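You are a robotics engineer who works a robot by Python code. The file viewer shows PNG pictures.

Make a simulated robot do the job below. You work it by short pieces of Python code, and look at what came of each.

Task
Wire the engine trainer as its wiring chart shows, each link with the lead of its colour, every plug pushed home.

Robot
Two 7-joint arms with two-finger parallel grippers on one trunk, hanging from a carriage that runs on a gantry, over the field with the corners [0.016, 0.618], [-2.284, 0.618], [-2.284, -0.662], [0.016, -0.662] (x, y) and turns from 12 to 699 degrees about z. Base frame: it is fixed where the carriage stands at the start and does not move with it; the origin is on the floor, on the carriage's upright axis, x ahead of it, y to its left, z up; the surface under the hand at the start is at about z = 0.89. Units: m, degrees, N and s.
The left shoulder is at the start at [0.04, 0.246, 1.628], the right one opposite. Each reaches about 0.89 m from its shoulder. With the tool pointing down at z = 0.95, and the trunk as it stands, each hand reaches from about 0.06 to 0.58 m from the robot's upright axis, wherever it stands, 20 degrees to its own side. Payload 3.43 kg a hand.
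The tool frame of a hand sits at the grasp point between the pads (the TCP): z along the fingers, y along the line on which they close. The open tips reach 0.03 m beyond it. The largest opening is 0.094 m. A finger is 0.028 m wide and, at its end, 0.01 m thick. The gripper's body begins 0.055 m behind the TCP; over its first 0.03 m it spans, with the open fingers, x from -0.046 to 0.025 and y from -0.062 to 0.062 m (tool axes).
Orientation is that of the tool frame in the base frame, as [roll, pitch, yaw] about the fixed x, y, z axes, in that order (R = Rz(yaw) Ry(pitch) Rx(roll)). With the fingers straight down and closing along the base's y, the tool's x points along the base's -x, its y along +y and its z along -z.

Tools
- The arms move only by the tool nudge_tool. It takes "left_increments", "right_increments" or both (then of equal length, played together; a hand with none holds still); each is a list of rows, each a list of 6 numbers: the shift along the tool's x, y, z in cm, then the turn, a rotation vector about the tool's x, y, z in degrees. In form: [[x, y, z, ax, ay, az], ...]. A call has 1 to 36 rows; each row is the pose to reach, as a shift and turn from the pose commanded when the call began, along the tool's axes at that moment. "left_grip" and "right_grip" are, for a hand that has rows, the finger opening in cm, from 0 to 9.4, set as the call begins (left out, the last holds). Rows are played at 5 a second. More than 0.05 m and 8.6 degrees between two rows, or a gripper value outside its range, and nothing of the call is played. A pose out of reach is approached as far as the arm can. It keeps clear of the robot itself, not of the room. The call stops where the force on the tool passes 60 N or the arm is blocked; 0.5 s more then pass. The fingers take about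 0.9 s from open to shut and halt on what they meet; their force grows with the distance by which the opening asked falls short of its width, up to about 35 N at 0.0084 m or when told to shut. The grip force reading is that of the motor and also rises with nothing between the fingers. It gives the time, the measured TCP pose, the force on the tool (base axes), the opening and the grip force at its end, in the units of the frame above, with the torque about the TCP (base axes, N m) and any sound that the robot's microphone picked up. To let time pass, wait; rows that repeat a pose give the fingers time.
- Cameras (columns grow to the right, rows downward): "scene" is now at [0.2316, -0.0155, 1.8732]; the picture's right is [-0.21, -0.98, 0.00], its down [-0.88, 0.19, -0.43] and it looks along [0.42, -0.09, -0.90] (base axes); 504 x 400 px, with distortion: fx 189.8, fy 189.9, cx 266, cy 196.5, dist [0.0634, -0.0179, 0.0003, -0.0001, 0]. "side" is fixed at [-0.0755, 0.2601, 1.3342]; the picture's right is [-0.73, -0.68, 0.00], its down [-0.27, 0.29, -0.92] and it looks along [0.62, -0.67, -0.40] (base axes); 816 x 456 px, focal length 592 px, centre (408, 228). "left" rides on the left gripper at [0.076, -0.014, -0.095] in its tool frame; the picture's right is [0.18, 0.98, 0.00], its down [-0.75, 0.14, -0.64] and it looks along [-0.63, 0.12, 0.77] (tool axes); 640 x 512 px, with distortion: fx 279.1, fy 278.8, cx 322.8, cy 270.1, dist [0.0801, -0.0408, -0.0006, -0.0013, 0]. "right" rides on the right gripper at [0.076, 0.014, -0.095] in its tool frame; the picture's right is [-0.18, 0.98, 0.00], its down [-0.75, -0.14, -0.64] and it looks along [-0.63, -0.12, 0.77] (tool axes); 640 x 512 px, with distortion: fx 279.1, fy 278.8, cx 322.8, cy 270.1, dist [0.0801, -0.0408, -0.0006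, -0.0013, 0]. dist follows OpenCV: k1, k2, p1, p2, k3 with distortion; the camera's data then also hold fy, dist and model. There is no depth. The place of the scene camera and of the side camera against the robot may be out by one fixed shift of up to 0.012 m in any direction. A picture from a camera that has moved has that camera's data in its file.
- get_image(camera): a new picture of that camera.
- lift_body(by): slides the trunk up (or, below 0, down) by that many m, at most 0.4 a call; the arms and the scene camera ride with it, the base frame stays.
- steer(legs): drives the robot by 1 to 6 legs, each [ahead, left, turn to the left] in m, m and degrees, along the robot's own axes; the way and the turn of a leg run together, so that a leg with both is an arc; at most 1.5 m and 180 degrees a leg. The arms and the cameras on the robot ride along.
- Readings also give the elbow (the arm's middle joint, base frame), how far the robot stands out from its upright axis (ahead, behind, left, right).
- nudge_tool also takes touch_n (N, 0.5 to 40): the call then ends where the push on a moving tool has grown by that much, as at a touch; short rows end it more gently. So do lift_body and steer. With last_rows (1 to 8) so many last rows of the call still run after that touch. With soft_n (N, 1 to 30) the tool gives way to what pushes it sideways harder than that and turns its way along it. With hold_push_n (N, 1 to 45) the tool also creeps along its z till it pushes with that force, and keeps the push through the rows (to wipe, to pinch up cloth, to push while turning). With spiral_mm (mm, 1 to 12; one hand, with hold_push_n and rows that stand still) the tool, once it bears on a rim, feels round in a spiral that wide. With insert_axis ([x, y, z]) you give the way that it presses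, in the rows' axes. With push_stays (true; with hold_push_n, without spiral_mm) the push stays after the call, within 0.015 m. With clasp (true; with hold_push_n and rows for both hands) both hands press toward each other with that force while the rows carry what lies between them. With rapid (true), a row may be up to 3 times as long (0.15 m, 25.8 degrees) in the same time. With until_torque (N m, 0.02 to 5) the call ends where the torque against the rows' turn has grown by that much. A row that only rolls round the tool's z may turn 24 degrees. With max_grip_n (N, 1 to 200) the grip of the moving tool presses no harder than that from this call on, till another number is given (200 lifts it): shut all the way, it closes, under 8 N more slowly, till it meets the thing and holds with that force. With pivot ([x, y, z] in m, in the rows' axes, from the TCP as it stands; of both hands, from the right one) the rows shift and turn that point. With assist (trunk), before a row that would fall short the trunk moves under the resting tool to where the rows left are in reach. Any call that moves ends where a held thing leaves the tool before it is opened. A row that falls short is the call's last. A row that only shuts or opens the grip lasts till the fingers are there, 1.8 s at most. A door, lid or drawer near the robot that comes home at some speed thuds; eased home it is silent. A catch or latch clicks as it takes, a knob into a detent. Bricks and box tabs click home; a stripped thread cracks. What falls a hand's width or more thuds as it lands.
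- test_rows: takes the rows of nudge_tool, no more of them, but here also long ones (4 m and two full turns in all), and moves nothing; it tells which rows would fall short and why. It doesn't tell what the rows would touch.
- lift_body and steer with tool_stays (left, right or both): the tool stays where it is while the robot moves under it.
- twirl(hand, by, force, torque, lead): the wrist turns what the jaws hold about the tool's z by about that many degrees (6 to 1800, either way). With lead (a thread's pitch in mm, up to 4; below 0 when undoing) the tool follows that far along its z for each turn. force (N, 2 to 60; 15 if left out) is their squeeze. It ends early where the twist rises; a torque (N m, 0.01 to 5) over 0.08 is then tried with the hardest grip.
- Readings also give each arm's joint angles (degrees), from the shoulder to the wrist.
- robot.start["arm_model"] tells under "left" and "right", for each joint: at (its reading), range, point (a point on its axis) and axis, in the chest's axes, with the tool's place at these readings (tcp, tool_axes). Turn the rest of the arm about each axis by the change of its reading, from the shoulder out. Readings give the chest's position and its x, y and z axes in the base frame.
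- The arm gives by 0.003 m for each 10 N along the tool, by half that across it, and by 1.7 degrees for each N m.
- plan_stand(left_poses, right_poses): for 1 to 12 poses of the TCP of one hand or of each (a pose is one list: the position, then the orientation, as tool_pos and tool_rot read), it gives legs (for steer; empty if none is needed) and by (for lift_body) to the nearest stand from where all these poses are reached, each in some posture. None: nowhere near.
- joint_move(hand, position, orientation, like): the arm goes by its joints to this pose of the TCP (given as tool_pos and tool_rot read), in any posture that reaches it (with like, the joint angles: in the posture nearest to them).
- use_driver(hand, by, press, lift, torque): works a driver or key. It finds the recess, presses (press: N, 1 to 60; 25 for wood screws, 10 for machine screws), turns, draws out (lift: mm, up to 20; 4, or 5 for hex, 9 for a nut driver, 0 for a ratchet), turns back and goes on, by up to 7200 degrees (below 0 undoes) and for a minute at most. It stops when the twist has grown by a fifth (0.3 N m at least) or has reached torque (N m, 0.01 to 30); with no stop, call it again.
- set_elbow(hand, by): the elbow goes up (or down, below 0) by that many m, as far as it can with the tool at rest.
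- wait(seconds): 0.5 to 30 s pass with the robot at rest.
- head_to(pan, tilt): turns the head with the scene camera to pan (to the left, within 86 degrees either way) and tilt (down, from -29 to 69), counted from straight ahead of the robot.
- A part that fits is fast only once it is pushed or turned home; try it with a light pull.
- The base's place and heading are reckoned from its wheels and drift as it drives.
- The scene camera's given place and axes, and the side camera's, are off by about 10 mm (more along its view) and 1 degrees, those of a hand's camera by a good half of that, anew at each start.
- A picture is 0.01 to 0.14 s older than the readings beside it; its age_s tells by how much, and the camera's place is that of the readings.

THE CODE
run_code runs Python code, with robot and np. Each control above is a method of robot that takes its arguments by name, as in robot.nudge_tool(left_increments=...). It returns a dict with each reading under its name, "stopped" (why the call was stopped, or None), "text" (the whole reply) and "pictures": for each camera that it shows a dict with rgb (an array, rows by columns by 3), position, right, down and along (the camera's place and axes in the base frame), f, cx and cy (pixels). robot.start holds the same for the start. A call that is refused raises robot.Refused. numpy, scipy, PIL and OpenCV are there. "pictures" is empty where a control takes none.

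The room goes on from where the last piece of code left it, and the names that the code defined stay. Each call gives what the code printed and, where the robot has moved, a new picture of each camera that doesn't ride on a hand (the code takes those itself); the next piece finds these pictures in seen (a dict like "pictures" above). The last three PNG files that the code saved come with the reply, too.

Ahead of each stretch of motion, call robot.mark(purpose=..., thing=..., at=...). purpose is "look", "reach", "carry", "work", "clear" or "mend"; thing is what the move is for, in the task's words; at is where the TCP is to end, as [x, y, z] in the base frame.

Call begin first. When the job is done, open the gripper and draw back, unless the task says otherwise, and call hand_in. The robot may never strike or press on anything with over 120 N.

Request:
begin()

```text
The code runs in /workdir/runs/start0.
clock: 0.0
left_tool_pos: [0.4606, 0.051, 1.1583]
left_tool_rot: [-180.0, 0.0, -180.0]
left_wrist_force: [-0.4, -0.3, -1.0]
left_torque: [-0.02, -0.01, 0.0]
left_finger_gap: 0.0939
left_grasp_force: 0.1
left_joint angles: [11.1, -5.7, -23.1, 89.4, -3.9, -101.9, 27.5]
left_elbow: [0.1335, 0.2019, 1.3046]
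right_tool_pos: [0.4784, -0.4041, 1.166]
right_tool_rot: [180.0, 0.0, 179.9]
right_wrist_force: [0.5, -0.1, -0.3]
right_torque: [-0.01, 0.01, -0.02]
right_finger_gap: 0.0938
right_grasp_force: 0.1
right_joint angles: [12.1, 8.5, 10.5, 88.8, 26.2, -103.7, -37.6]
right_elbow: [0.1415, -0.3036, 1.306]
trunk travel left (down, up): [-0.781, 0.0]
robot x, y, heading: [-0.0013, 0.0006, -0.1]
stands out: [0.532, 0.094, 0.309, 0.467]
chest position: [-0.0005, 0.0005, 1.6277]
chest axes: [[1.0, 0.0, 0.0], [0.0, 1.0, 0.0], [0.0, 0.0, 1.0]]
head pan, tilt: [-12.2, 64.4]
at 0 s; pictures: scene, side
```

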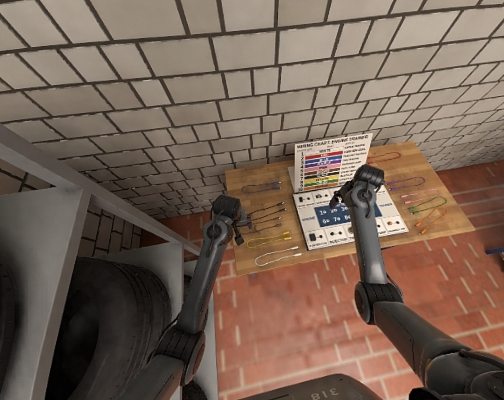

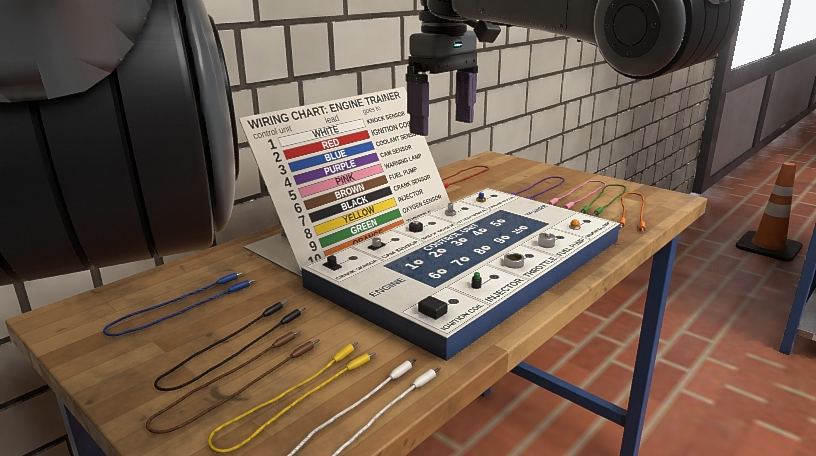

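```python
from PIL import Image
import cv2, json
print(robot.start.keys())
for k,v in robot.start.items():
    if k not in('pictures','text'): print(k, v)
def save(p,name,s=1,box=None):
    im=Image.fromarray(p['rgb'])
    if box: im=im.crop(box)
    if s!=1: im=im.resize((int(im.width*s),int(im.height*s)),Image.LANCZOS)
    im.save(name)
P0=robot.start['pictures']
for c in P0: print(c,{k:v for k,v in P0[c].items() if k!='rgb'})
r=robot.get_image(camera='left'); L0=r['pictures']['left']
r=robot.get_image(camera='right'); R0=r['pictures']['right']
print({k:v for k,v in R0.items() if k!='rgb'})
save(L0,'l.png',2); save(R0,'r.png',2)
save(P0['side'],'s.png',3,(220,70,680,380))
```

```text
dict_keys(['stopped', 'text', 'clock', 'left_tool_pos', 'left_tool_rot', 'left_wrist_force', 'left_torque', 'left_finger_gap', 'left_grasp_force', 'left_joint angles', 'left_elbow', 'right_tool_pos', 'right_tool_rot', 'right_wrist_force', 'right_torque', 'right_finger_gap', 'right_grasp_force', 'right_joint angles', 'right_elbow', 'trunk travel left (down, up)', 'robot x, y, heading', 'stands out', 'chest position', 'chest axes', 'head pan, tilt', 'pictures', 'arm_model'])
stopped None
clock 0.0
left_tool_pos [0.4606, 0.051, 1.1583]
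left_tool_rot [-180.0, 0.0, -180.0]
left_wrist_force [-0.4, -0.3, -1.0]
left_torque [-0.02, -0.01, 0.0]
left_finger_gap 0.0939
left_grasp_force 0.1
left_joint angles [11.1, -5.7, -23.1, 89.4, -3.9, -101.9, 27.5]
left_elbow [0.1335, 0.2019, 1.3046]
right_tool_pos [0.4784, -0.4041, 1.166]
right_tool_rot [180.0, 0.0, 179.9]
right_wrist_force [0.5, -0.1, -0.3]
right_torque [-0.01, 0.01, -0.02]
right_finger_gap 0.0938
right_grasp_force 0.1
right_joint angles [12.1, 8.5, 10.5, 88.8, 26.2, -103.7, -37.6]
right_elbow [0.1415, -0.3036, 1.306]
trunk travel left (down, up) [-0.781, 0.0]
robot x, y, heading [-0.0013, 0.0006, -0.1]
stands out [0.532, 0.094, 0.309, 0.467]
chest position [-0.0005, 0.0005, 1.6277]
chest axes [[1.0, 0.0, 0.0], [0.0, 1.0, 0.0], [0.0, 0.0, 1.0]]
head pan, tilt [-12.2, 64.4]
arm_model {'left': {'at': [11.13, -5.7, -23.09, 89.43, -3.86, -101.91, 27.51], 'range': [[-66.0, 170.0], [-23.0, 147.0], [-147.0, 147.0], [2.0, 144.0], [-84.0, 84.0], [-115.0, 115.0], [-172.0, 172.0]], 'point': [[0.04, 0.1732, 0.0], [0.04, 0.2462, 0.0], [0.0595, 0.2361, -0.0992], [0.133, 0.2003, -0.324], [0.3926, 0.0866, -0.2963], [0.4605, 0.0513, -0.2802], [0.4605, 0.0513, -0.3352]], 'axis': [[0.0, -1.0, 0.0], [0.9812, 0.0, 0.193], [-0.192, 0.0993, 0.9764], [-0.4025, -0.9153, 0.0139], [-0.1832, 0.0954, 0.9784], [-0.4619, -0.8869, 0.0], [-0.0001, 0.0001, 1.0]], 'slides': [False, False, False, False, False, False, False], 'tcp': [0.4605, 0.0513, -0.4702], 'tool_axes': [[-1.0, 0.0, -0.0001], [0.0, 1.0, -0.0001], [0.0001, -0.0001, -1.0]]}, 'right': {'at': [12.11, 8.52, 10.49, 88.79, 26.19, -103.67, -37.64], 'range': [[-66.0, 170.0], [-23.0, 147.0], [-147.0, 147.0], [2.0, 144.0], [-84.0, 84.0], [-115.0, 115.0], [-172.0, 172.0]], 'point': [[0.04, -0.1732, 0.0], [0.04, -0.2462, 0.0], [0.0611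, -0.2612, -0.0983], [0.1402, -0.302, -0.3203], [0.4177, -0.3584, -0.2907], [0.4778, -0.4048, -0.2722], [0.4778, -0.4048, -0.3272]], 'axis': [[0.0, -1.0, 0.0], [-0.9778, 0.0, -0.2097], [0.2074, -0.1482, -0.967], [-0.2086, -0.9724, 0.1043], [0.1872, -0.1444, -0.9717], [-0.6109, -0.7917, 0.0], [0.0, 0.0, -1.0]], 'slides': [False, False, False, False, False, False, False], 'tcp': [0.4778, -0.4048, -0.4622], 'tool_axes': [[-1.0, 0.0002, 0.0], [0.0002, 1.0, 0.0], [0.0, 0.0, -1.0]]}}
scene {'position': array([ 0.2316, -0.0155,  1.8732]), 'right': array([-0.2116, -0.9774,  0.    ]), 'down': array([-0.8812,  0.1908, -0.4326]), 'along': array([ 0.4228, -0.0915, -0.9016]), 'f': 189.8, 'cx': 266.0, 'cy': 196.5, 'fy': 189.9, 'dist': array([ 0.0634, -0.0179,  0.0003, -0.0001,  0.    ]), 'model': 'radial', 'age_s': 0.075}
right {'position': array([ 0.4019, -0.3915,  1.2611]), 'right': array([0.1845, 0.9829, 0.0015]), 'down': array([ 0.7538, -0.1425,  0.6414]), 'along': array([ 0.6306, -0.1171, -0.7672]), 'f': 279.1, 'cx': 322.8, 'cy': 270.1, 'fy': 278.8, 'dist': array([ 0.0801, -0.0408, -0.0006, -0.0013,  0.    ]), 'model': 'radial', 'age_s': 0.082}
left {'position': array([0.3844, 0.0371, 1.2513]), 'right': array([-1.842e-01,  9.829e-01, -4.000e-04]), 'down': array([0.7539, 0.1415, 0.6415]), 'along': array([ 0.6306,  0.118 , -0.7671]), 'f': 279.1, 'cx': 322.8, 'cy': 270.1, 'fy': 278.8, 'dist': array([ 0.0801, -0.0408, -0.0006, -0.0013,  0.    ]), 'model': 'radial', 'age_s': 0.093}
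side {'position': array([-0.0755,  0.2601,  1.3342]), 'right': array([-0.7326, -0.6806,  0.    ]), 'down': array([-0.271 ,  0.2918, -0.9173]), 'along': array([ 0.6243, -0.672 , -0.3982]), 'f': 592.3, 'cx': 408.0, 'cy': 228.0, 'age_s': 0.097}
{'position': array([ 0.4019, -0.3915,  1.2611]), 'right': array([0.1845, 0.9829, 0.0015]), 'down': array([ 0.7538, -0.1425,  0.6414]), 'along': array([ 0.6306, -0.1171, -0.7672]), 'f': 279.1, 'cx': 322.8, 'cy': 270.1, 'fy': 278.8, 'dist': array([ 0.0801, -0.0408, -0.0006, -0.0013,  0.    ]), 'model': 'radial', 'age_s': 0.082}
at 0 s; pictures: l.png, r.png, s.png
```

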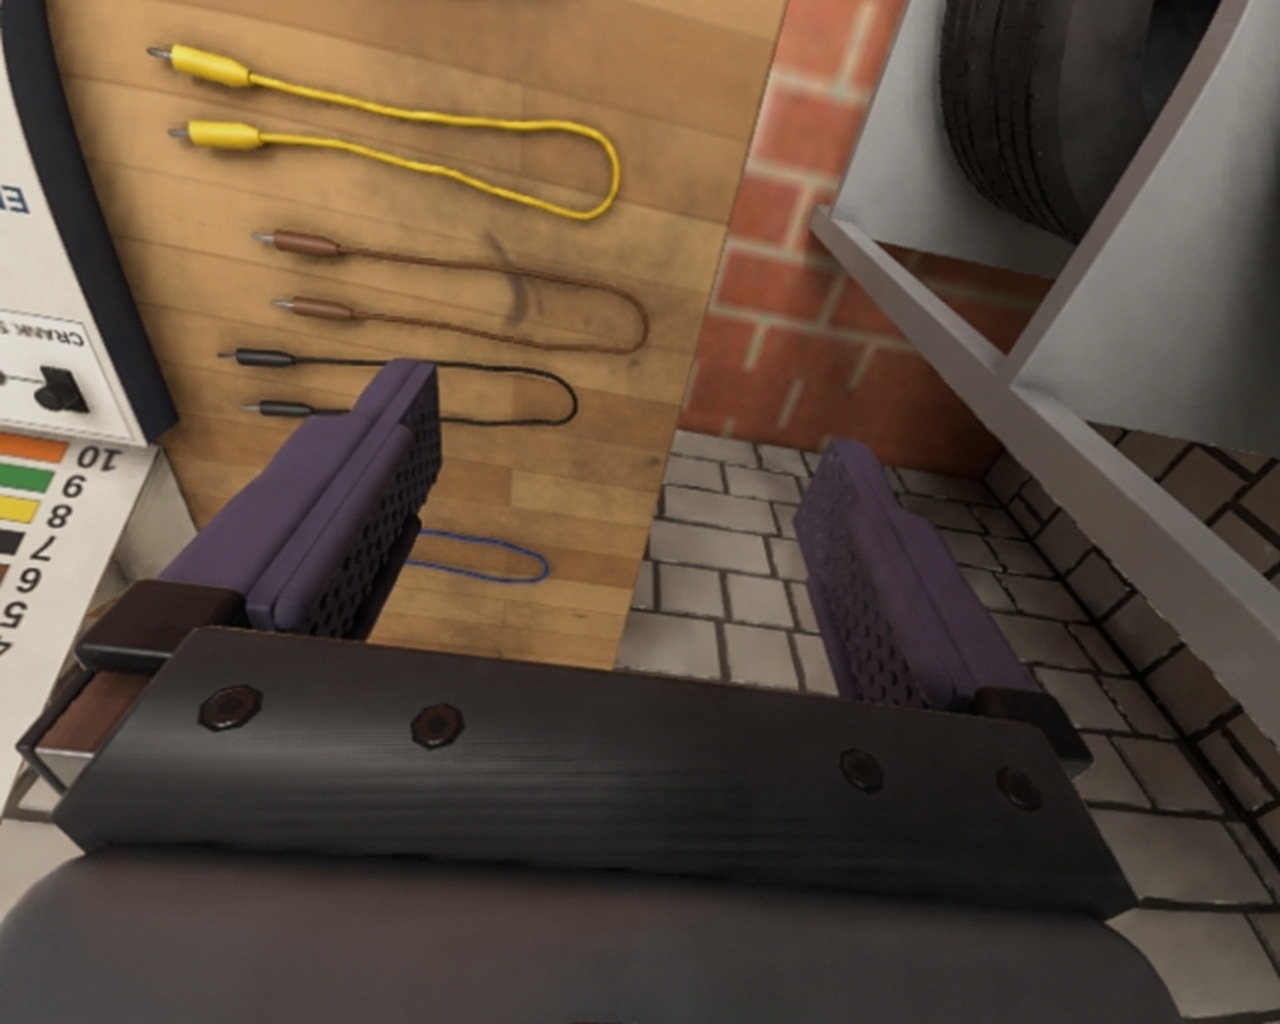

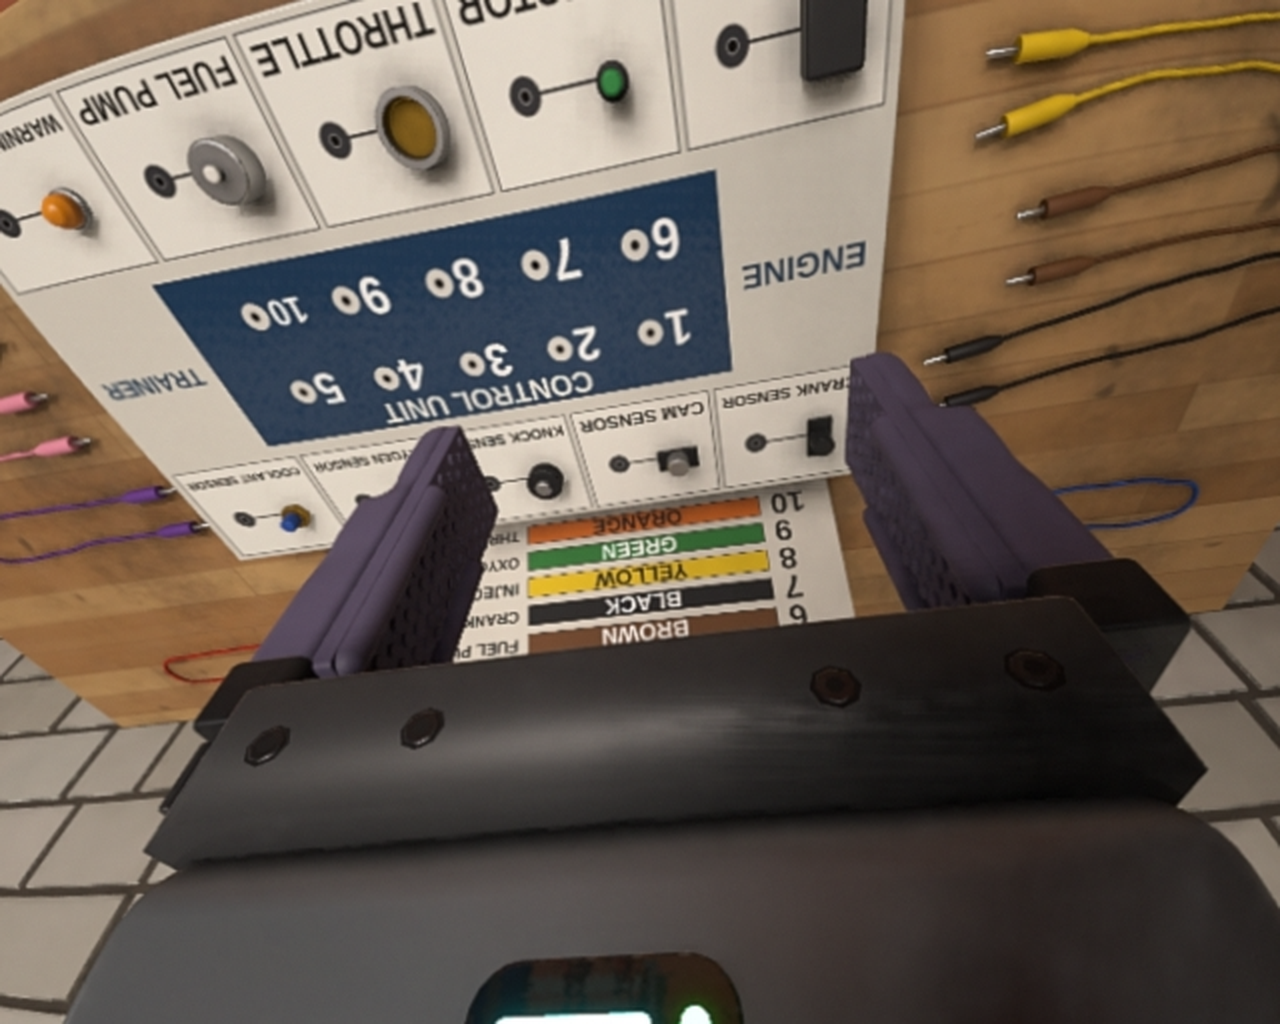

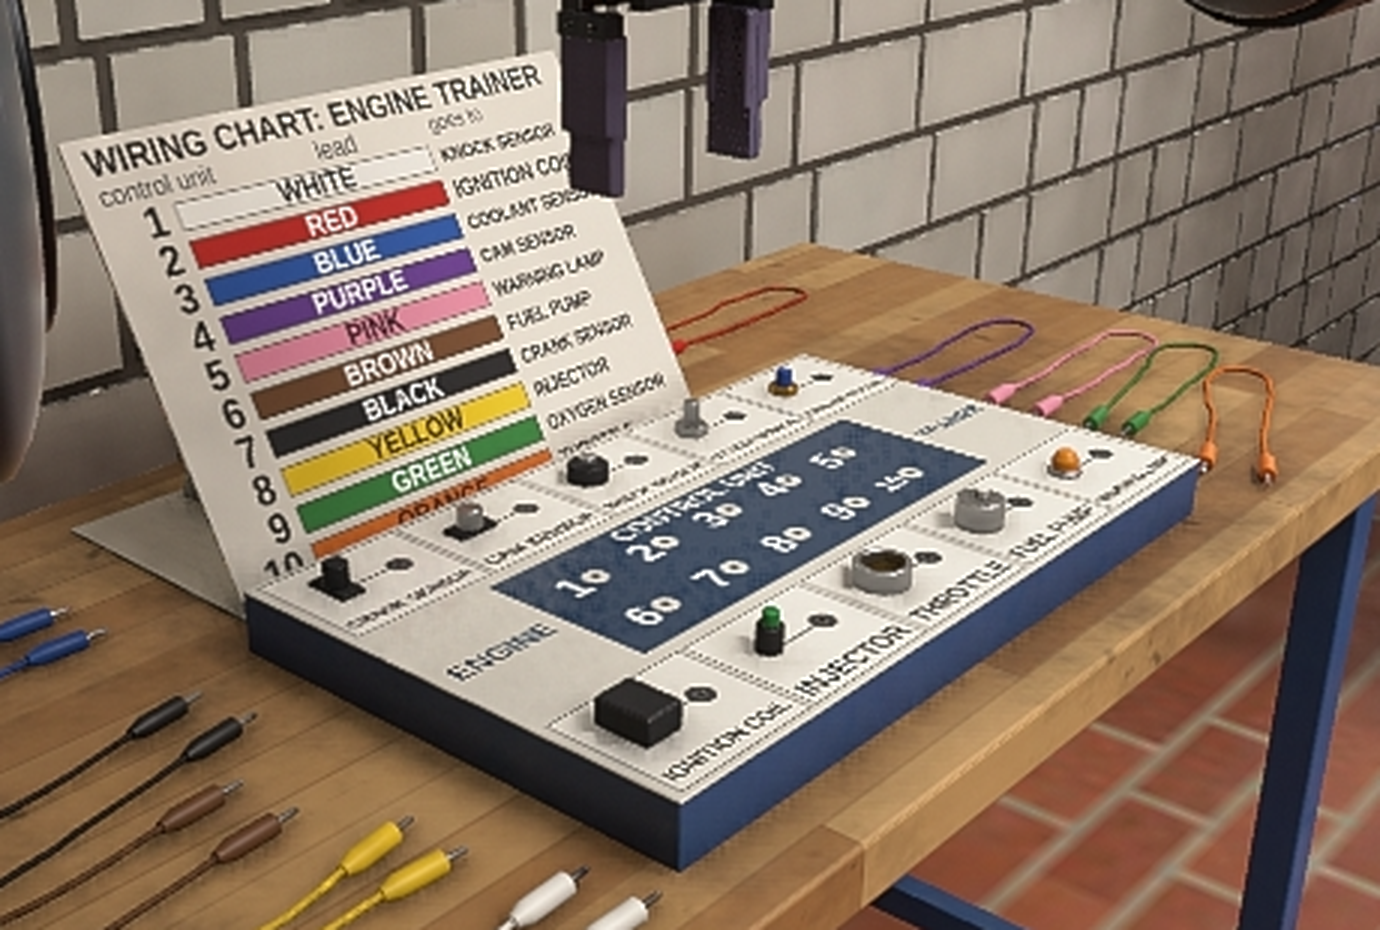

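```python
import time, os
print(os.getcwd(), os.listdir('.'))
from scipy.spatial.transform import Rotation as Rot
from scipy.optimize import least_squares
np.set_printoptions(precision=4,suppress=True,linewidth=160)
def Kd(p):
    K=np.array([[p['f'],0,p['cx']],[0,p.get('fy',p['f']),p['cy']],[0,0,1.]])
    return K,np.array(p.get('dist',np.zeros(5)),float)
def Rc(p):
    M=np.stack([p['right'],p['down'],p['along']],1); u,s,vt=np.linalg.svd(M); return u@vt
def proj(p,X):
    X=np.atleast_2d(X).astype(float); K,d=Kd(p)
    c=(X-p['position'])@Rc(p)
    x=c[:,0]/c[:,2]; y=c[:,1]/c[:,2]; r2=x*x+y*y
    k=1+d[0]*r2+d[1]*r2**2+d[4]*r2**3
    xd=x*k+2*d[2]*x*y+d[3]*(r2+2*x*x); yd=y*k+d[2]*(r2+2*y*y)+2*d[3]*x*y
    return np.stack([K[0,0]*xd+K[0,2],K[1,1]*yd+K[1,2]],1)
def ray(p,uv):
    K,d=Kd(p); uv=np.atleast_2d(uv).astype(float)
    n=cv2.undistortPointsIter(uv.reshape(-1,1,2),K,d,None,None,(3,100,1e-9)).reshape(-1,2)
    v=np.c_[n,np.ones(len(n))]@Rc(p).T
    return v/np.linalg.norm(v,axis=1,keepdims=True)
def onz(p,uv,z):
    v=ray(p,uv); t=(z-p['position'][2])/v[:,2]; return p['position']+v*t[:,None]
def tri(obs):
    A=np.zeros((3,3));b=np.zeros(3)
    for p,uv in obs:
        v=ray(p,uv)[0]; M=np.eye(3)-np.outer(v,v); A+=M; b+=M@p['position']
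    X=np.linalg.solve(A,b)
    return X,[np.round(proj(p,X)[0]-uv,1) for p,uv in obs]
S0=P0['side']; C0=P0['scene']
sd=lambda u,v:np.array([220+(u+.5)/3-.5,70+(v+.5)/3-.5])
h2=lambda u,v:np.array([(u+.5)/2-.5,(v+.5)/2-.5])
pts={'1':((651,332),(596,577)),'5':((303,391),(843,453)),'6':((635,244),(668,603)),'10':((256,316),(910,472)),'ign':((732,45),(702,694)),'inj':((525,95),(822,620)),'thr':((335,139),(927,557)),'fuel':((159,180),(1018,502)),'crank':((756,442),(398,564)),'cam':((619,463),(525,509)),'cool':((244,519),(822,377))}
for k,(a,b) in pts.items(): print(k,*tri([(R0,h2(*a)),(S0,sd(*b))]))
print('yel',tri([(R0,h2(990,53)),(S0,sd(466,850)),(L0,h2(150,51))]))
print('yel2',tri([(R0,h2(978,137)),(S0,sd(411,819)),(L0,h2(170,133))]))
save(C0,'c.png',5,(210,120,490,290))
```

```text
/workdir/runs/start0 ['now.json', '.link', 'r.png', '.new', '.mark', 's.png', '.shown', 'l.png', 'printed.txt', 'pics']
1 [ 0.533  -0.415   0.8775] [array([-2.1, -2.5]), array([-2.4, -0.7])]
5 [ 0.5348 -0.6679  0.8746] [array([-1. , -0.5]), array([-0.6,  0.1])]
6 [ 0.4795 -0.4151  0.8792] [array([-2.4, -2.7]), array([-2.4, -0.5])]
10 [ 0.4814 -0.666   0.8769] [array([-1.3, -0.6]), array([-0.7,  0.1])]
ign [ 0.4026 -0.3498  0.88  ] [array([-2.5, -3.5]), array([-2.5, -0.3])]
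inj [ 0.4035 -0.457   0.8789] [array([-1.6, -1.7]), array([-1.3,  0. ])]
thr [ 0.4041 -0.5644  0.8779] [array([-1.1, -0.8]), array([-0.7,  0.1])]
fuel [ 0.4046 -0.6713  0.8777] [array([-0.2, -0.1]), array([-0.1,  0. ])]
crank [ 0.6294 -0.3502  0.8781] [array([-1.8, -2.5]), array([-2.3, -1.4])]
cam [ 0.6308 -0.4584  0.8756] [array([-1.5, -1.8]), array([-1.9, -0.8])]
cool [ 0.6334 -0.7835  0.8725] [array([-0.7, -0.3]), array([-0.5,  0. ])]
yel (array([ 0.4299, -0.2128,  0.8522]), [array([-4.2, -5. ]), array([-1.7, -5. ]), array([7.3, 1.5])])
yel2 (array([ 0.4672, -0.2128,  0.8524]), [array([-4. , -4.9]), array([-1.5, -5.1]), array([7.1, 1.6])])
at 0 s; pictures: c.png
```

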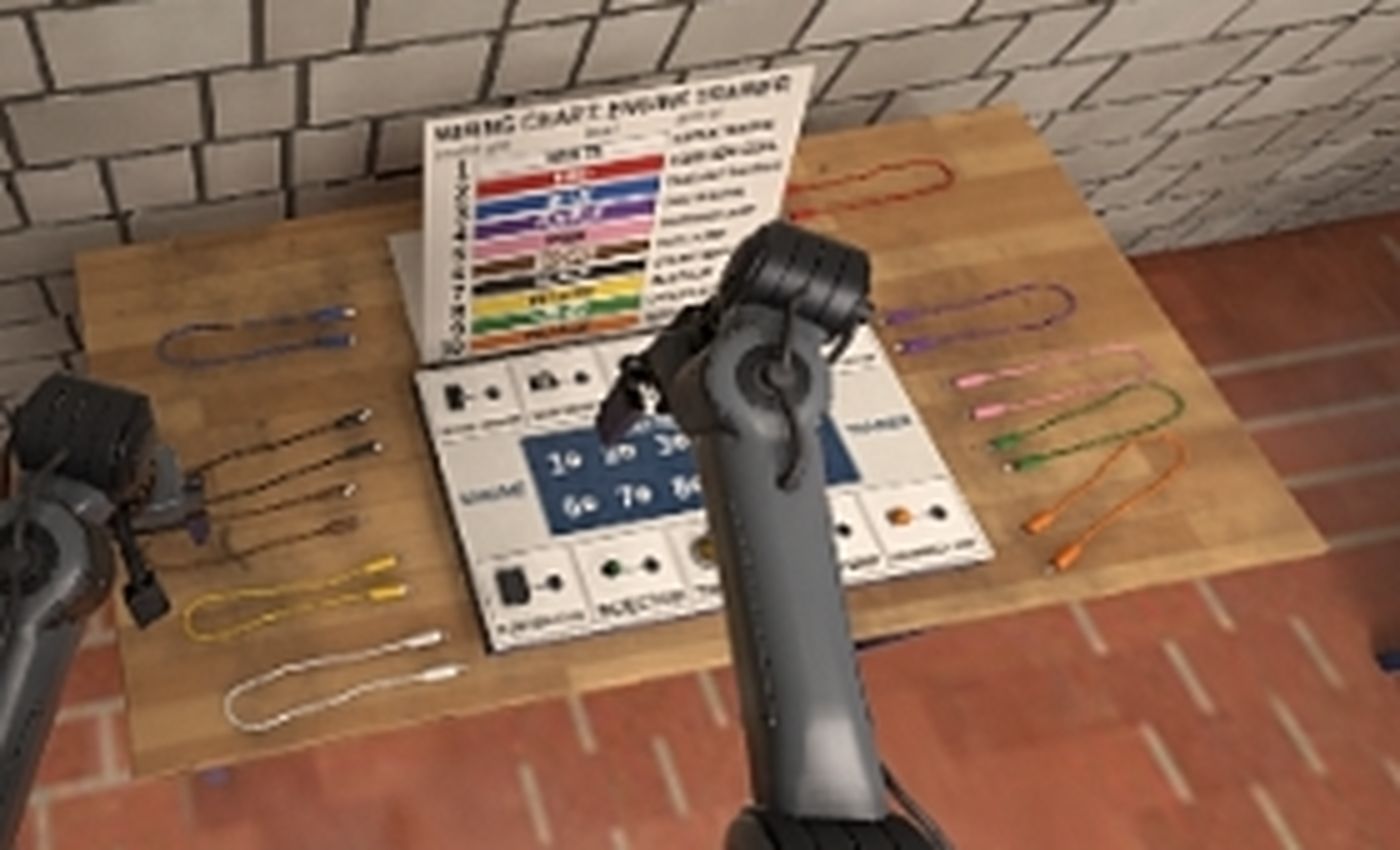

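```python
def ortho(p,z,xr,yr,res=0.001,grid=0.05):
    # image: up = +x, left = +y
    xs=np.arange(xr[1],xr[0],-res); ys=np.arange(yr[1],yr[0],-res)
    X,Y=np.meshgrid(xs,ys,indexing='ij')
    P=np.stack([X.ravel(),Y.ravel(),np.full(X.size,z)],1)
    uv=proj(p,P).astype(np.float32)
    c=(P-p['position'])@Rc(p); bad=(c[:,2]<=0)|((c[:,0]**2+c[:,1]**2)/c[:,2]**2>3.2); uv[bad]=-10
    im=cv2.remap(p['rgb'],uv[:,0].reshape(X.shape),uv[:,1].reshape(X.shape),cv2.INTER_CUBIC)
    im=np.ascontiguousarray(im)
    if grid:
        for x in np.arange(np.ceil(xr[0]/grid)*grid,xr[1],grid):
            r=int(round((xr[1]-x)/res)); cv2.line(im,(0,r),(12,r),(0,255,255),1); cv2.putText(im,'%.2f'%x,(14,r+4),0,0.4,(0,255,255),1)
        for y in np.arange(np.ceil(yr[0]/grid)*grid,yr[1],grid):
            c=int(round((yr[1]-y)/res)); cv2.line(im,(c,0),(c,12),(0,255,255),1); cv2.putText(im,'%.2f'%y,(c-18,24),0,0.4,(0,255,255),1)
    return im
def sv(im,n): Image.fromarray(im).save(n)
sv(np.vstack([ortho(C0,0.845,(0.28,0.95),(-1.25,0.15)),ortho(S0,0.845,(0.28,0.95),(-1.25,0.15))]),'o1.png')
sv(np.hstack([ortho(L0,0.845,(0.3,0.8),(-0.35,0.1),0.0006),ortho(R0,0.88,(0.3,0.8),(-0.85,-0.15),0.0006)]),'o2.png')
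```

```text
at 0 s; pictures: o1.png, o2.png
```

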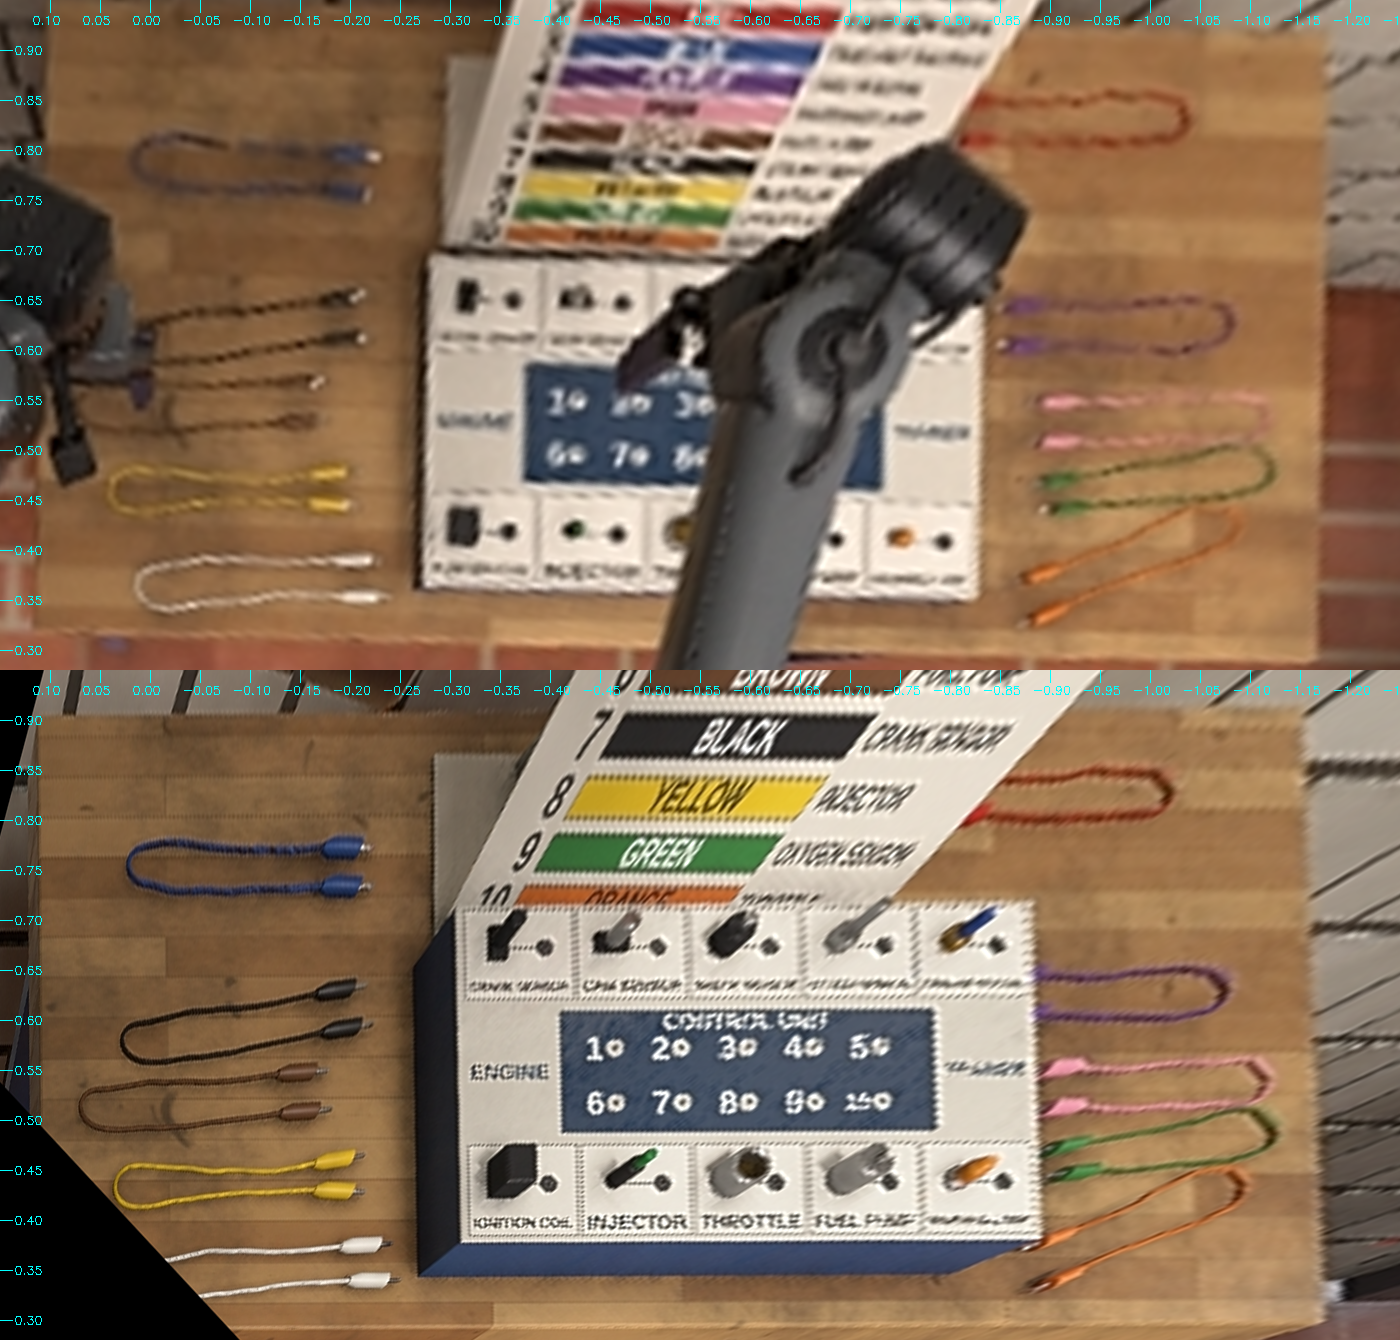

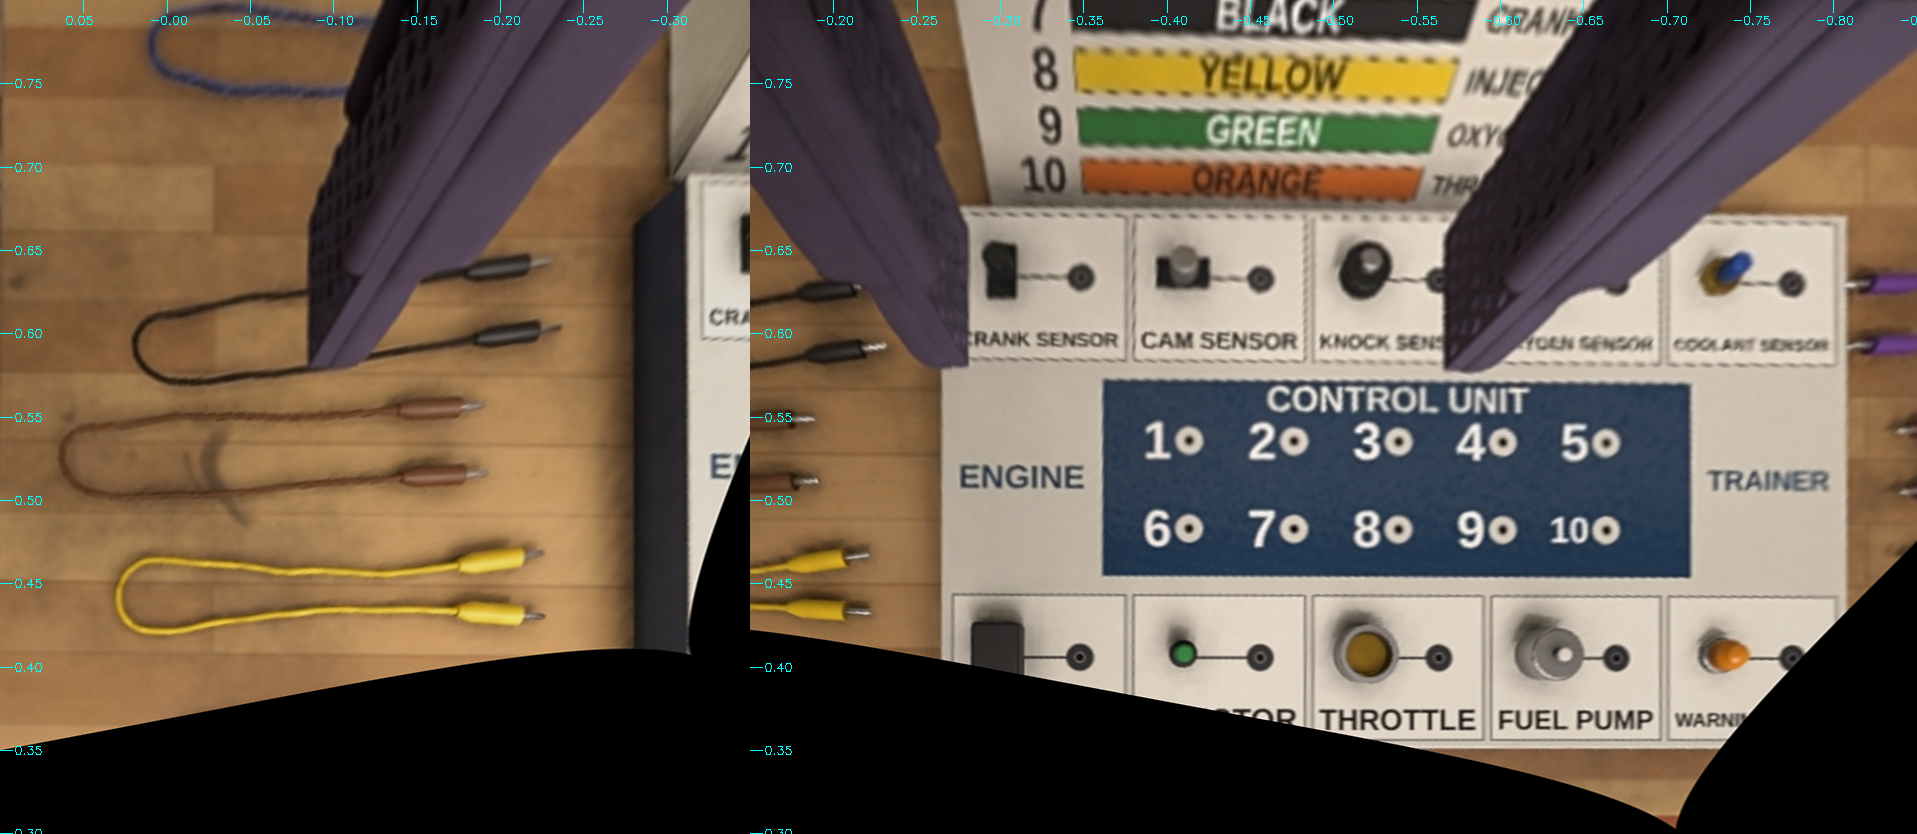

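```python
AM=robot.start['arm_model']
def fk(h,q,full=False):
    m=AM[h]; R=np.eye(3); t=np.zeros(3); pts=[]; axs=[]
    for i in range(7):
        p=np.array(m['point'][i]); a=np.array(m['axis'][i]); a=a/np.linalg.norm(a)
        pts.append(R@p+t); axs.append(R@a)
        th=np.radians(q[i]-m['at'][i]); Kx=np.array([[0,-a[2],a[1]],[a[2],0,-a[0]],[-a[1],a[0],0]])
        Ri=np.eye(3)+np.sin(th)*Kx+(1-np.cos(th))*Kx@Kx
        t=R@(p-Ri@p)+t; R=R@Ri
    P=R@np.array(m['tcp'])+t; T=R@np.array(m['tool_axes']).T
    return (P,T,np.array(pts),np.array(axs)) if full else (P,T)
def RPY(r): return Rot.from_euler('xyz',r,degrees=True).as_matrix()
def toRPY(R): return Rot.from_matrix(R).as_euler('xyz',degrees=True)
def tool(r,h): return np.array(r[h+'_tool_pos']),RPY(r[h+'_tool_rot'])
st=robot.start
for h,p in(('left',L0),('right',R0)):
    P,T=tool(st,h)
    print(h,(p['position']-P)@T,(T.T@Rc(p)).T)
    im=cv2.resize(p['rgb'],None,fx=2,fy=2,interpolation=cv2.INTER_CUBIC)
    for sy in(-1,1):
        c=np.array([[.014,sy*.047,-.05],[.014,sy*.047,.03],[-.014,sy*.047,.03],[-.014,sy*.047,-.05]])
        uv=proj(p,P+c@T.T)*2+.5
        cv2.polylines(im,[uv.astype(np.int32)],False,(0,255,0),1)
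    sv(im[300:760,100:1200],h+'.png')
print('rack post',onz(L0,h2(820,210),0.0),onz(L0,h2(985,480),0.0))
print('rack shelf corner',tri([(L0,h2(1012,382)),(C0,np.array([90,192]))]))
print('chart TL',tri([(S0,sd(58,143)),(C0,np.array([210+424/5,120+122/5]))]))
print('chart TR',tri([(S0,sd(556,50)),(C0,np.array([210+815/5,120+64/5]))]))
save(S0,'s.png',5,(380,0,580,150))
```

```text
left [ 0.0762 -0.0139 -0.093 ] [[ 0.1842  0.9829  0.0003]
 [-0.7539  0.1415 -0.6415]
 [-0.6306  0.1179  0.7671]]
right [ 0.0765  0.0125 -0.0951] [[-0.1828  0.9832 -0.0015]
 [-0.7541 -0.1412 -0.6414]
 [-0.6308 -0.1161  0.7672]]
rack post [[0.5375 0.4056 0.    ]] [[1.0449 1.0661 0.    ]]
rack shelf corner (array([ 0.133 , -0.3186,  1.9867]), [array([-70.4,  -6.7]), array([-70.2,  20.5])])
chart TL (array([ 0.8599, -0.3042,  1.094 ]), [array([0.5, 0. ]), array([-0.2, -0.1])])
chart TR (array([ 0.8415, -0.7212,  1.0972]), [array([ 1.2, -0.1]), array([-0.5, -0.2])])
at 0 s; pictures: left.png, right.png, s.png
```

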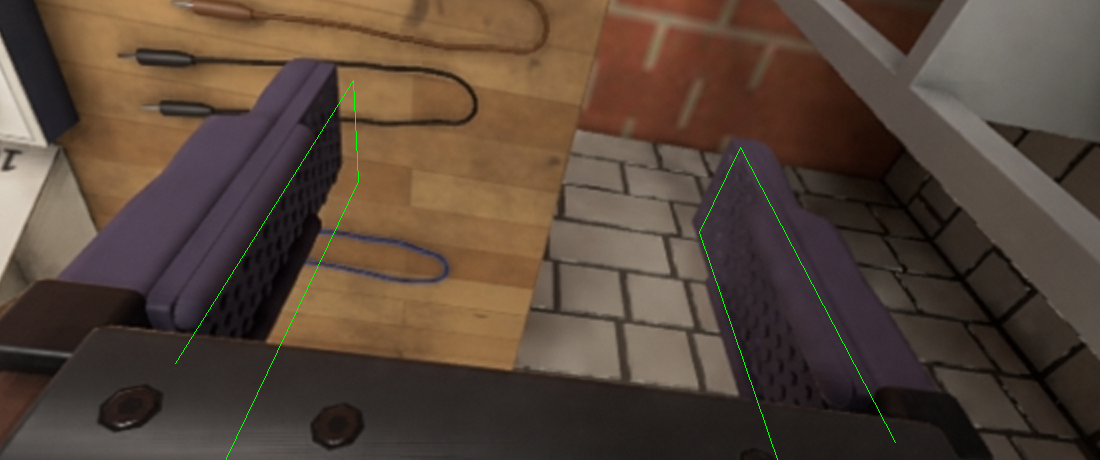

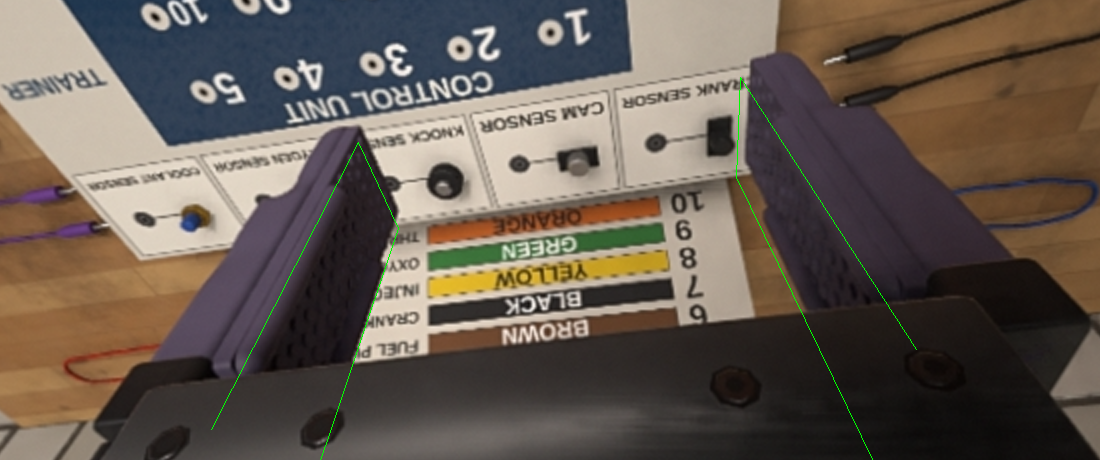

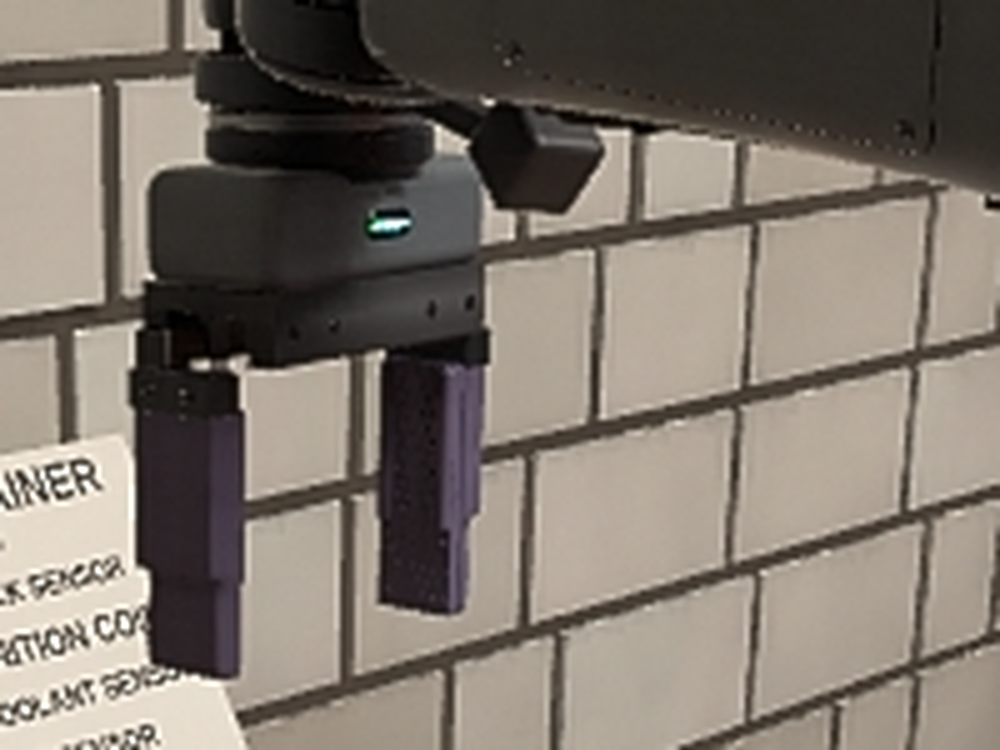

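```python
Z=np.array([0,0,1.])
def unit(v): v=np.array(v,float); return v/np.linalg.norm(v)
def hv(deg): return np.array([np.cos(np.radians(deg)),np.sin(np.radians(deg)),0.])
def Rpick(dd,a=60):
    d=hv(dd); a=np.radians(a); x=np.cos(a)*d+np.sin(a)*Z; z=np.sin(a)*d-np.cos(a)*Z
    return np.stack([x,np.cross(z,x),z],1)
def Rins(hd,a=60):
    h=hv(hd); a=np.radians(a); z=-np.cos(a)*h-np.sin(a)*Z; x=np.sin(a)*h-np.cos(a)*Z
    return np.stack([x,np.cross(z,x),z],1)
def Rz(d): return Rot.from_euler('z',d,degrees=True).as_matrix()
LIM={h:np.array(AM[h]['range']) for h in AM}
def ik(h,P,T,stand,q0,mar=4,it=80,pull=0.15):
    # stand=(x,y,z,heading)
    C=Rz(stand[3]); P=C.T@(P-np.array(stand[:3])); T=C.T@T
    lo,hi=LIM[h][:,0]+mar,LIM[h][:,1]-mar; q=np.clip(np.array(q0,float),lo,hi); mid=(lo+hi)/2; rg=(hi-lo)/2
    for k in range(it):
        p,t,pts,ax=fk(h,q,True)
        e=np.r_[P-p,0.25*Rot.from_matrix(T@t.T).as_rotvec()]
        J=np.vstack([np.cross(ax,p-pts).T,0.25*ax.T])
        w=np.ones(7)
        for _ in range(2):
            Jw=J*w; Ji=Jw.T@np.linalg.inv(Jw@Jw.T+2e-4*np.eye(6))
            g=-((q-mid)/rg)**5*pull*(k<it-15)
            dq=np.degrees(w*(Ji@e+(np.eye(7)-Ji@Jw)@g))
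            w=np.where(((q<=lo)&(dq<0))|((q>=hi)&(dq>0)),0,w)
        m=np.abs(dq).max(); dq*=min(1,15/max(m,1e-9)); q=np.clip(q+dq,lo,hi)
        if m<0.01: break
    p,t,pts,ax=fk(h,q,True)
    err=np.linalg.norm(np.r_[P-p,0.25*Rot.from_matrix(T@t.T).as_rotvec()])
    return q,err,pts@C.T+np.array(stand[:3])
ZT=0.845; ZP=0.885
G=np.array([-0.011,0,0.024])
SOCK={'crank':(.633,-.349),'cam':(.632,-.457),'knock':(.632,-.564),'oxy':(.631,-.670),'cool':(.630,-.777),'ign':(.406,-.348),'inj':(.406,-.456),'thr':(.406,-.563),'fuel':(.406,-.670),'warn':(.406,-.776)}
for i in range(5): SOCK[str(i+1)]=(.535,-.414-.0625*i); SOCK[str(i+6)]=(.483,-.414-.0625*i)
PL={'white':[(.34,-.21,-90),(.375,-.205,-90)],'yellow':[(.43,-.185,-90),(.465,-.185,-83)],'brown':[(.512,-.15,-88),(.55,-.15,-88)],'black':[(.595,-.19,-83),(.635,-.185,-82)],'blue':[(.738,-.19,-90),(.777,-.19,-90)],
'red':[(.81,-.83,90),(.85,-.83,90)],'purple':[(.605,-.875,90),(.645,-.875,90)],'pink':[(.51,-.915,93),(.55,-.915,93)],'green':[(.445,-.915,98),(.47,-.915,98)],'orange':[(.335,-.90,117),(.375,-.895,110)]}
qL=np.array(st['left_joint angles']); qR=np.array(st['right_joint angles'])
t0=time.time()
for stand in[(0.016,-0.35,1.35,0),(0.016,-0.35,1.25,0),(0.016,-0.45,1.3,-25)]:
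  print(stand)
  for c in['white','yellow','brown','black','blue']:
    x,y,dd=PL[c][1]; T=Rpick(dd); P=np.array([x,y,ZT+.006])-T@G
    for seed in([20,30,-40,60,-40,-40,90],[20,30,-40,60,40,-40,-90]):
        q,e,pts=ik('left',P,T,stand,seed); print(c,np.round(q),round(e,4),pts[3])
print(time.time()-t0)
```

```text
(0.016, -0.35, 1.35, 0)
white [  1.  29.  -9.  82. -80.   4. 168.] 0.0361 [0.0945 0.0562 1.0523]
white [  50.   59.  -99.   98.  -17.   28. -149.] 0.0 [0.2049 0.1714 1.2164]
yellow [ 15.  26. -10.  65. -80.   2. 168.] 0.0298 [0.1645 0.0405 1.0617]
yellow [  55.   54. -100.   86.  -13.   32. -140.] 0.0 [0.235  0.1525 1.216 ]
brown [ 47.  28. -47.  31. -80.  25. 164.] 0.0002 [0.2984 0.0328 1.1542]
brown [  65.   42. -113.   61.   -8.   52. -134.] 0.0 [0.2978 0.0995 1.2238]
black [ 47.  -0.  68.  22. -44. -85.  98.] 0.0001 [ 0.3117 -0.0758  1.1274]
black [  63.   27. -112.   39.   -3.   56. -124.] 0.0 [0.3314 0.0249 1.1973]
blue [ 60.   3.  65.   7.  -0. -78.  63.] 0.1004 [ 0.3548 -0.0588  1.1938]
blue [  63.    9. -115.    6.    0.   72. -117.] 0.1024 [ 0.3512 -0.0781  1.183 ]
(0.016, -0.35, 1.25, 0)
white [ -1.  34.  -6.  93. -80.  12. 168.] 0.0933 [0.0812 0.0824 0.9664]
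white [  44.   68.  -79.  113.  -31.   23. -144.] 0.0 [0.1669 0.2    1.1444]
yellow [ 16.  32. -12.  74. -80.  13. 168.] 0.0893 [0.1649 0.0709 0.9792]
yellow [  54.   63.  -85.  101.  -27.   27. -138.] 0.0 [0.2026 0.1852 1.1463]
brown [ 55.  34. -59.  39. -80.  39. 168.] 0.0473 [0.3079 0.0632 1.0939]
brown [  73.   52. -104.   78.  -24.   46. -138.] 0.0 [0.2752 0.1447 1.1729]
black [ 69.  14. -69.   6. -80.  43. 168.] 0.013 [ 0.3725 -0.05    1.1373]
black [  73.   39. -105.   62.  -19.   47. -128.] 0.0 [0.3221 0.0883 1.1605]
blue [ 64.  -3.  64.  21.  -0. -91.  68.] 0.0683 [ 0.3664 -0.0927  1.1113]
blue [  70.   10. -117.    6.    0.   78. -112.] 0.0666 [ 0.3684 -0.0748  1.1184]
(0.016, -0.45, 1.3, -25)
white [-44.  38.  35.  97. -80.  25. 168.] 0.0285 [0.1046 0.0242 1.0969]
white [ -14.   97.  -66.  109.   24.   39. -141.] 0.0 [0.3141 0.0575 1.3098]
yellow [-24.  34.  41.  81. -80.  13. 168.] 0.0907 [ 0.1657 -0.0203  1.0437]
yellow [  -9.   94.  -62.   99.   23.   41. -129.] 0.0 [0.3126 0.0584 1.2941]
brown [ -8.  58.   9.  61. -80.  32. 168.] 0.0267 [0.2854 0.0171 1.1238]
brown [  17.   86.  -70.   79.   -0.   58. -136.] 0.0 [0.3212 0.05   1.2531]
black [ 17.  55.  -5.  43. -80.  26. 168.] 0.0306 [ 0.3517 -0.0318  1.1194]
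black [  41.   78.  -87.   70.   -2.   55. -129.] 0.0 [0.3551 0.0216 1.2238]
blue [  52.   29.   81.   22.    0. -101.   57.] 0.0358 [ 0.44   -0.1676  1.1284]
blue [  57.   50. -102.   21.    0.   80. -123.] 0.0364 [ 0.4361 -0.1077  1.1624]
2.663240671157837
at 0 s; pictures: none, as the robot has not moved
```

```python
rng=np.random.default_rng(0)
def allik(h,P,T,stand,n=30,mar=5):
    out=[]
    for i in range(n):
        s=LIM[h][:,0]+rng.random(7)*(LIM[h][:,1]-LIM[h][:,0]); s[0]=rng.uniform(-20,80); s[1]=rng.uniform(-10,90); s[3]=rng.uniform(30,110)
        q,e,pts=ik(h,P,T,stand,s,mar=mar,it=50,pull=0.02)
        if e<5e-4 and all(np.abs(q-o[0]).max()>15 for o in out): out.append((q,pts))
    return sorted(out,key=lambda o:o[0][2])
def pickpose(x,y,dd,a=60):
    T=Rpick(dd,a); return np.array([x,y,ZT+.006])-T@G,T
def inspose(s,hd,a=60,up=0):
    T=Rins(hd,a); return np.array([*SOCK[s],ZP+.021+up])-T@G,T
stand=(0.016,-0.40,1.35,0)
for c in['white','black']:
    print(c)
    for q,pts in allik('left',*pickpose(*PL[c][1]),stand): print('  ',np.round(q),pts[3])
for s in['1','knock']:
  for hd in[135,180,-135,-90]:
    print(s,hd)
    for q,pts in allik('left',*inspose(s,hd),stand,20): print('  ',np.round(q),pts[3])
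```

```text
white
   [  72.   58. -133.   96.    4.   35. -139.] [0.2372 0.1223 1.2686]
   [  61.   62. -116.   96.   -9.   35. -146.] [0.2107 0.1319 1.2491]
   [  43.   63.  -89.   95.  -25.   33. -155.] [0.178  0.1351 1.2182]
   [  21.   59.  -56.   93.  -44.   28. -165.] [0.1425 0.1241 1.1738]
black
   [  58.   23. -124.   21.   33.   66.  -94.] [ 0.3209 -0.0452  1.1663]
   [  62.   28. -118.   32.   11.   63. -113.] [ 0.3255 -0.0215  1.1899]
   [  62.   28. -107.   31.  -13.   63. -134.] [ 0.328  -0.0239  1.1922]
   [ 50.  -4.  69.  33.   5. -95.  53.] [ 0.3232 -0.1464  1.1396]
   [ 49.   6.  70.  17. -35. -87.  89.] [ 0.3145 -0.0901  1.1382]
   [ 57.   5.  72.  13.  36. -85.  24.] [ 0.3424 -0.096   1.1757]
1 135
   [ 64.  26. -92.  94. -45. -31.  95.] [ 0.3414 -0.0311  1.2114]
   [ 49.  25. -71.  93. -53. -39.  83.] [ 0.3042 -0.0355  1.1497]
   [ 31.  17. -45.  92. -61. -52.  66.] [ 0.2462 -0.0741  1.0795]
   [ 11.  -5. -15.  94. -51. -73.  22.] [ 0.1507 -0.1889  1.0251]
   [  3. -18. -12.  98.  -1. -79. -35.] [ 0.1009 -0.2628  1.0309]
   [  6. -11. -11.  96. -33. -77.  -1.] [ 0.1224 -0.2246  1.0239]
1 180
   [  99.  -11. -140.   92.  -45.  -22. -167.] [ 0.3846 -0.2368  1.3794]
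   [ 63.  11. -89.  87. -70. -55. 156.] [ 0.3573 -0.1202  1.1957]
   [ 43.  11. -64.  87. -70. -72. 132.] [ 0.2983 -0.1182  1.1139]
   [ 21.   6. -57.  93.  33. -83.  25.] [ 0.1957 -0.1446  1.0399]
   [ 22.   8. -56.  95.  16. -83.  40.] [ 0.2004 -0.1308  1.0428]
   [ 18.  -3. -54.  89.  63. -77.  -9.] [ 0.1783 -0.1967  1.0355]
   [ 12. -14. -42.  87.  72. -66. -32.] [ 0.1455 -0.2584  1.0389]
1 -135
   [  83.  -18. -122.   61.  -79.  -16. -141.] [ 0.3652 -0.2837  1.2932]
   [  42.   -7.  -82.   65.   69. -106.   48.] [ 0.283  -0.2245  1.1067]
   [  39.   -3.  -75.   73.   43. -103.   69.] [ 0.2742 -0.2001  1.0932]
   [  34.   -2.  -58.   77.  -13. -102.  110.] [ 0.257  -0.193   1.0784]
   [  33.   -4.  -52.   75.  -31. -103.  124.] [ 0.2557 -0.2029  1.079 ]
1 -90
   [  44.  -18.  -59.   44.   29. -110.  110.] [ 0.2846 -0.2838  1.1342]
   [  42.  -17.  -52.   48.    7. -110.  128.] [ 0.2823 -0.2744  1.1264]
knock 135
   [  74.   -8. -104.   48.  -41.  -10.   99.] [ 0.3713 -0.2323  1.2493]
   [ 51.  -8. -55.  47. -43. -43.  53.] [ 0.3246 -0.2285  1.1551]
   [ 38. -15. -33.  53. -27. -59.  19.] [ 0.2762 -0.2553  1.1114]
knock 180
   [ 53. -18. -64.  40. -30. -63.  92.] [ 0.3137 -0.2851  1.171 ]
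   [ 47. -18. -58.  44. -15. -68.  73.] [ 0.2972 -0.2838  1.1484]
knock -135
knock -90
at 0 s; pictures: none, as the robot has not moved
```

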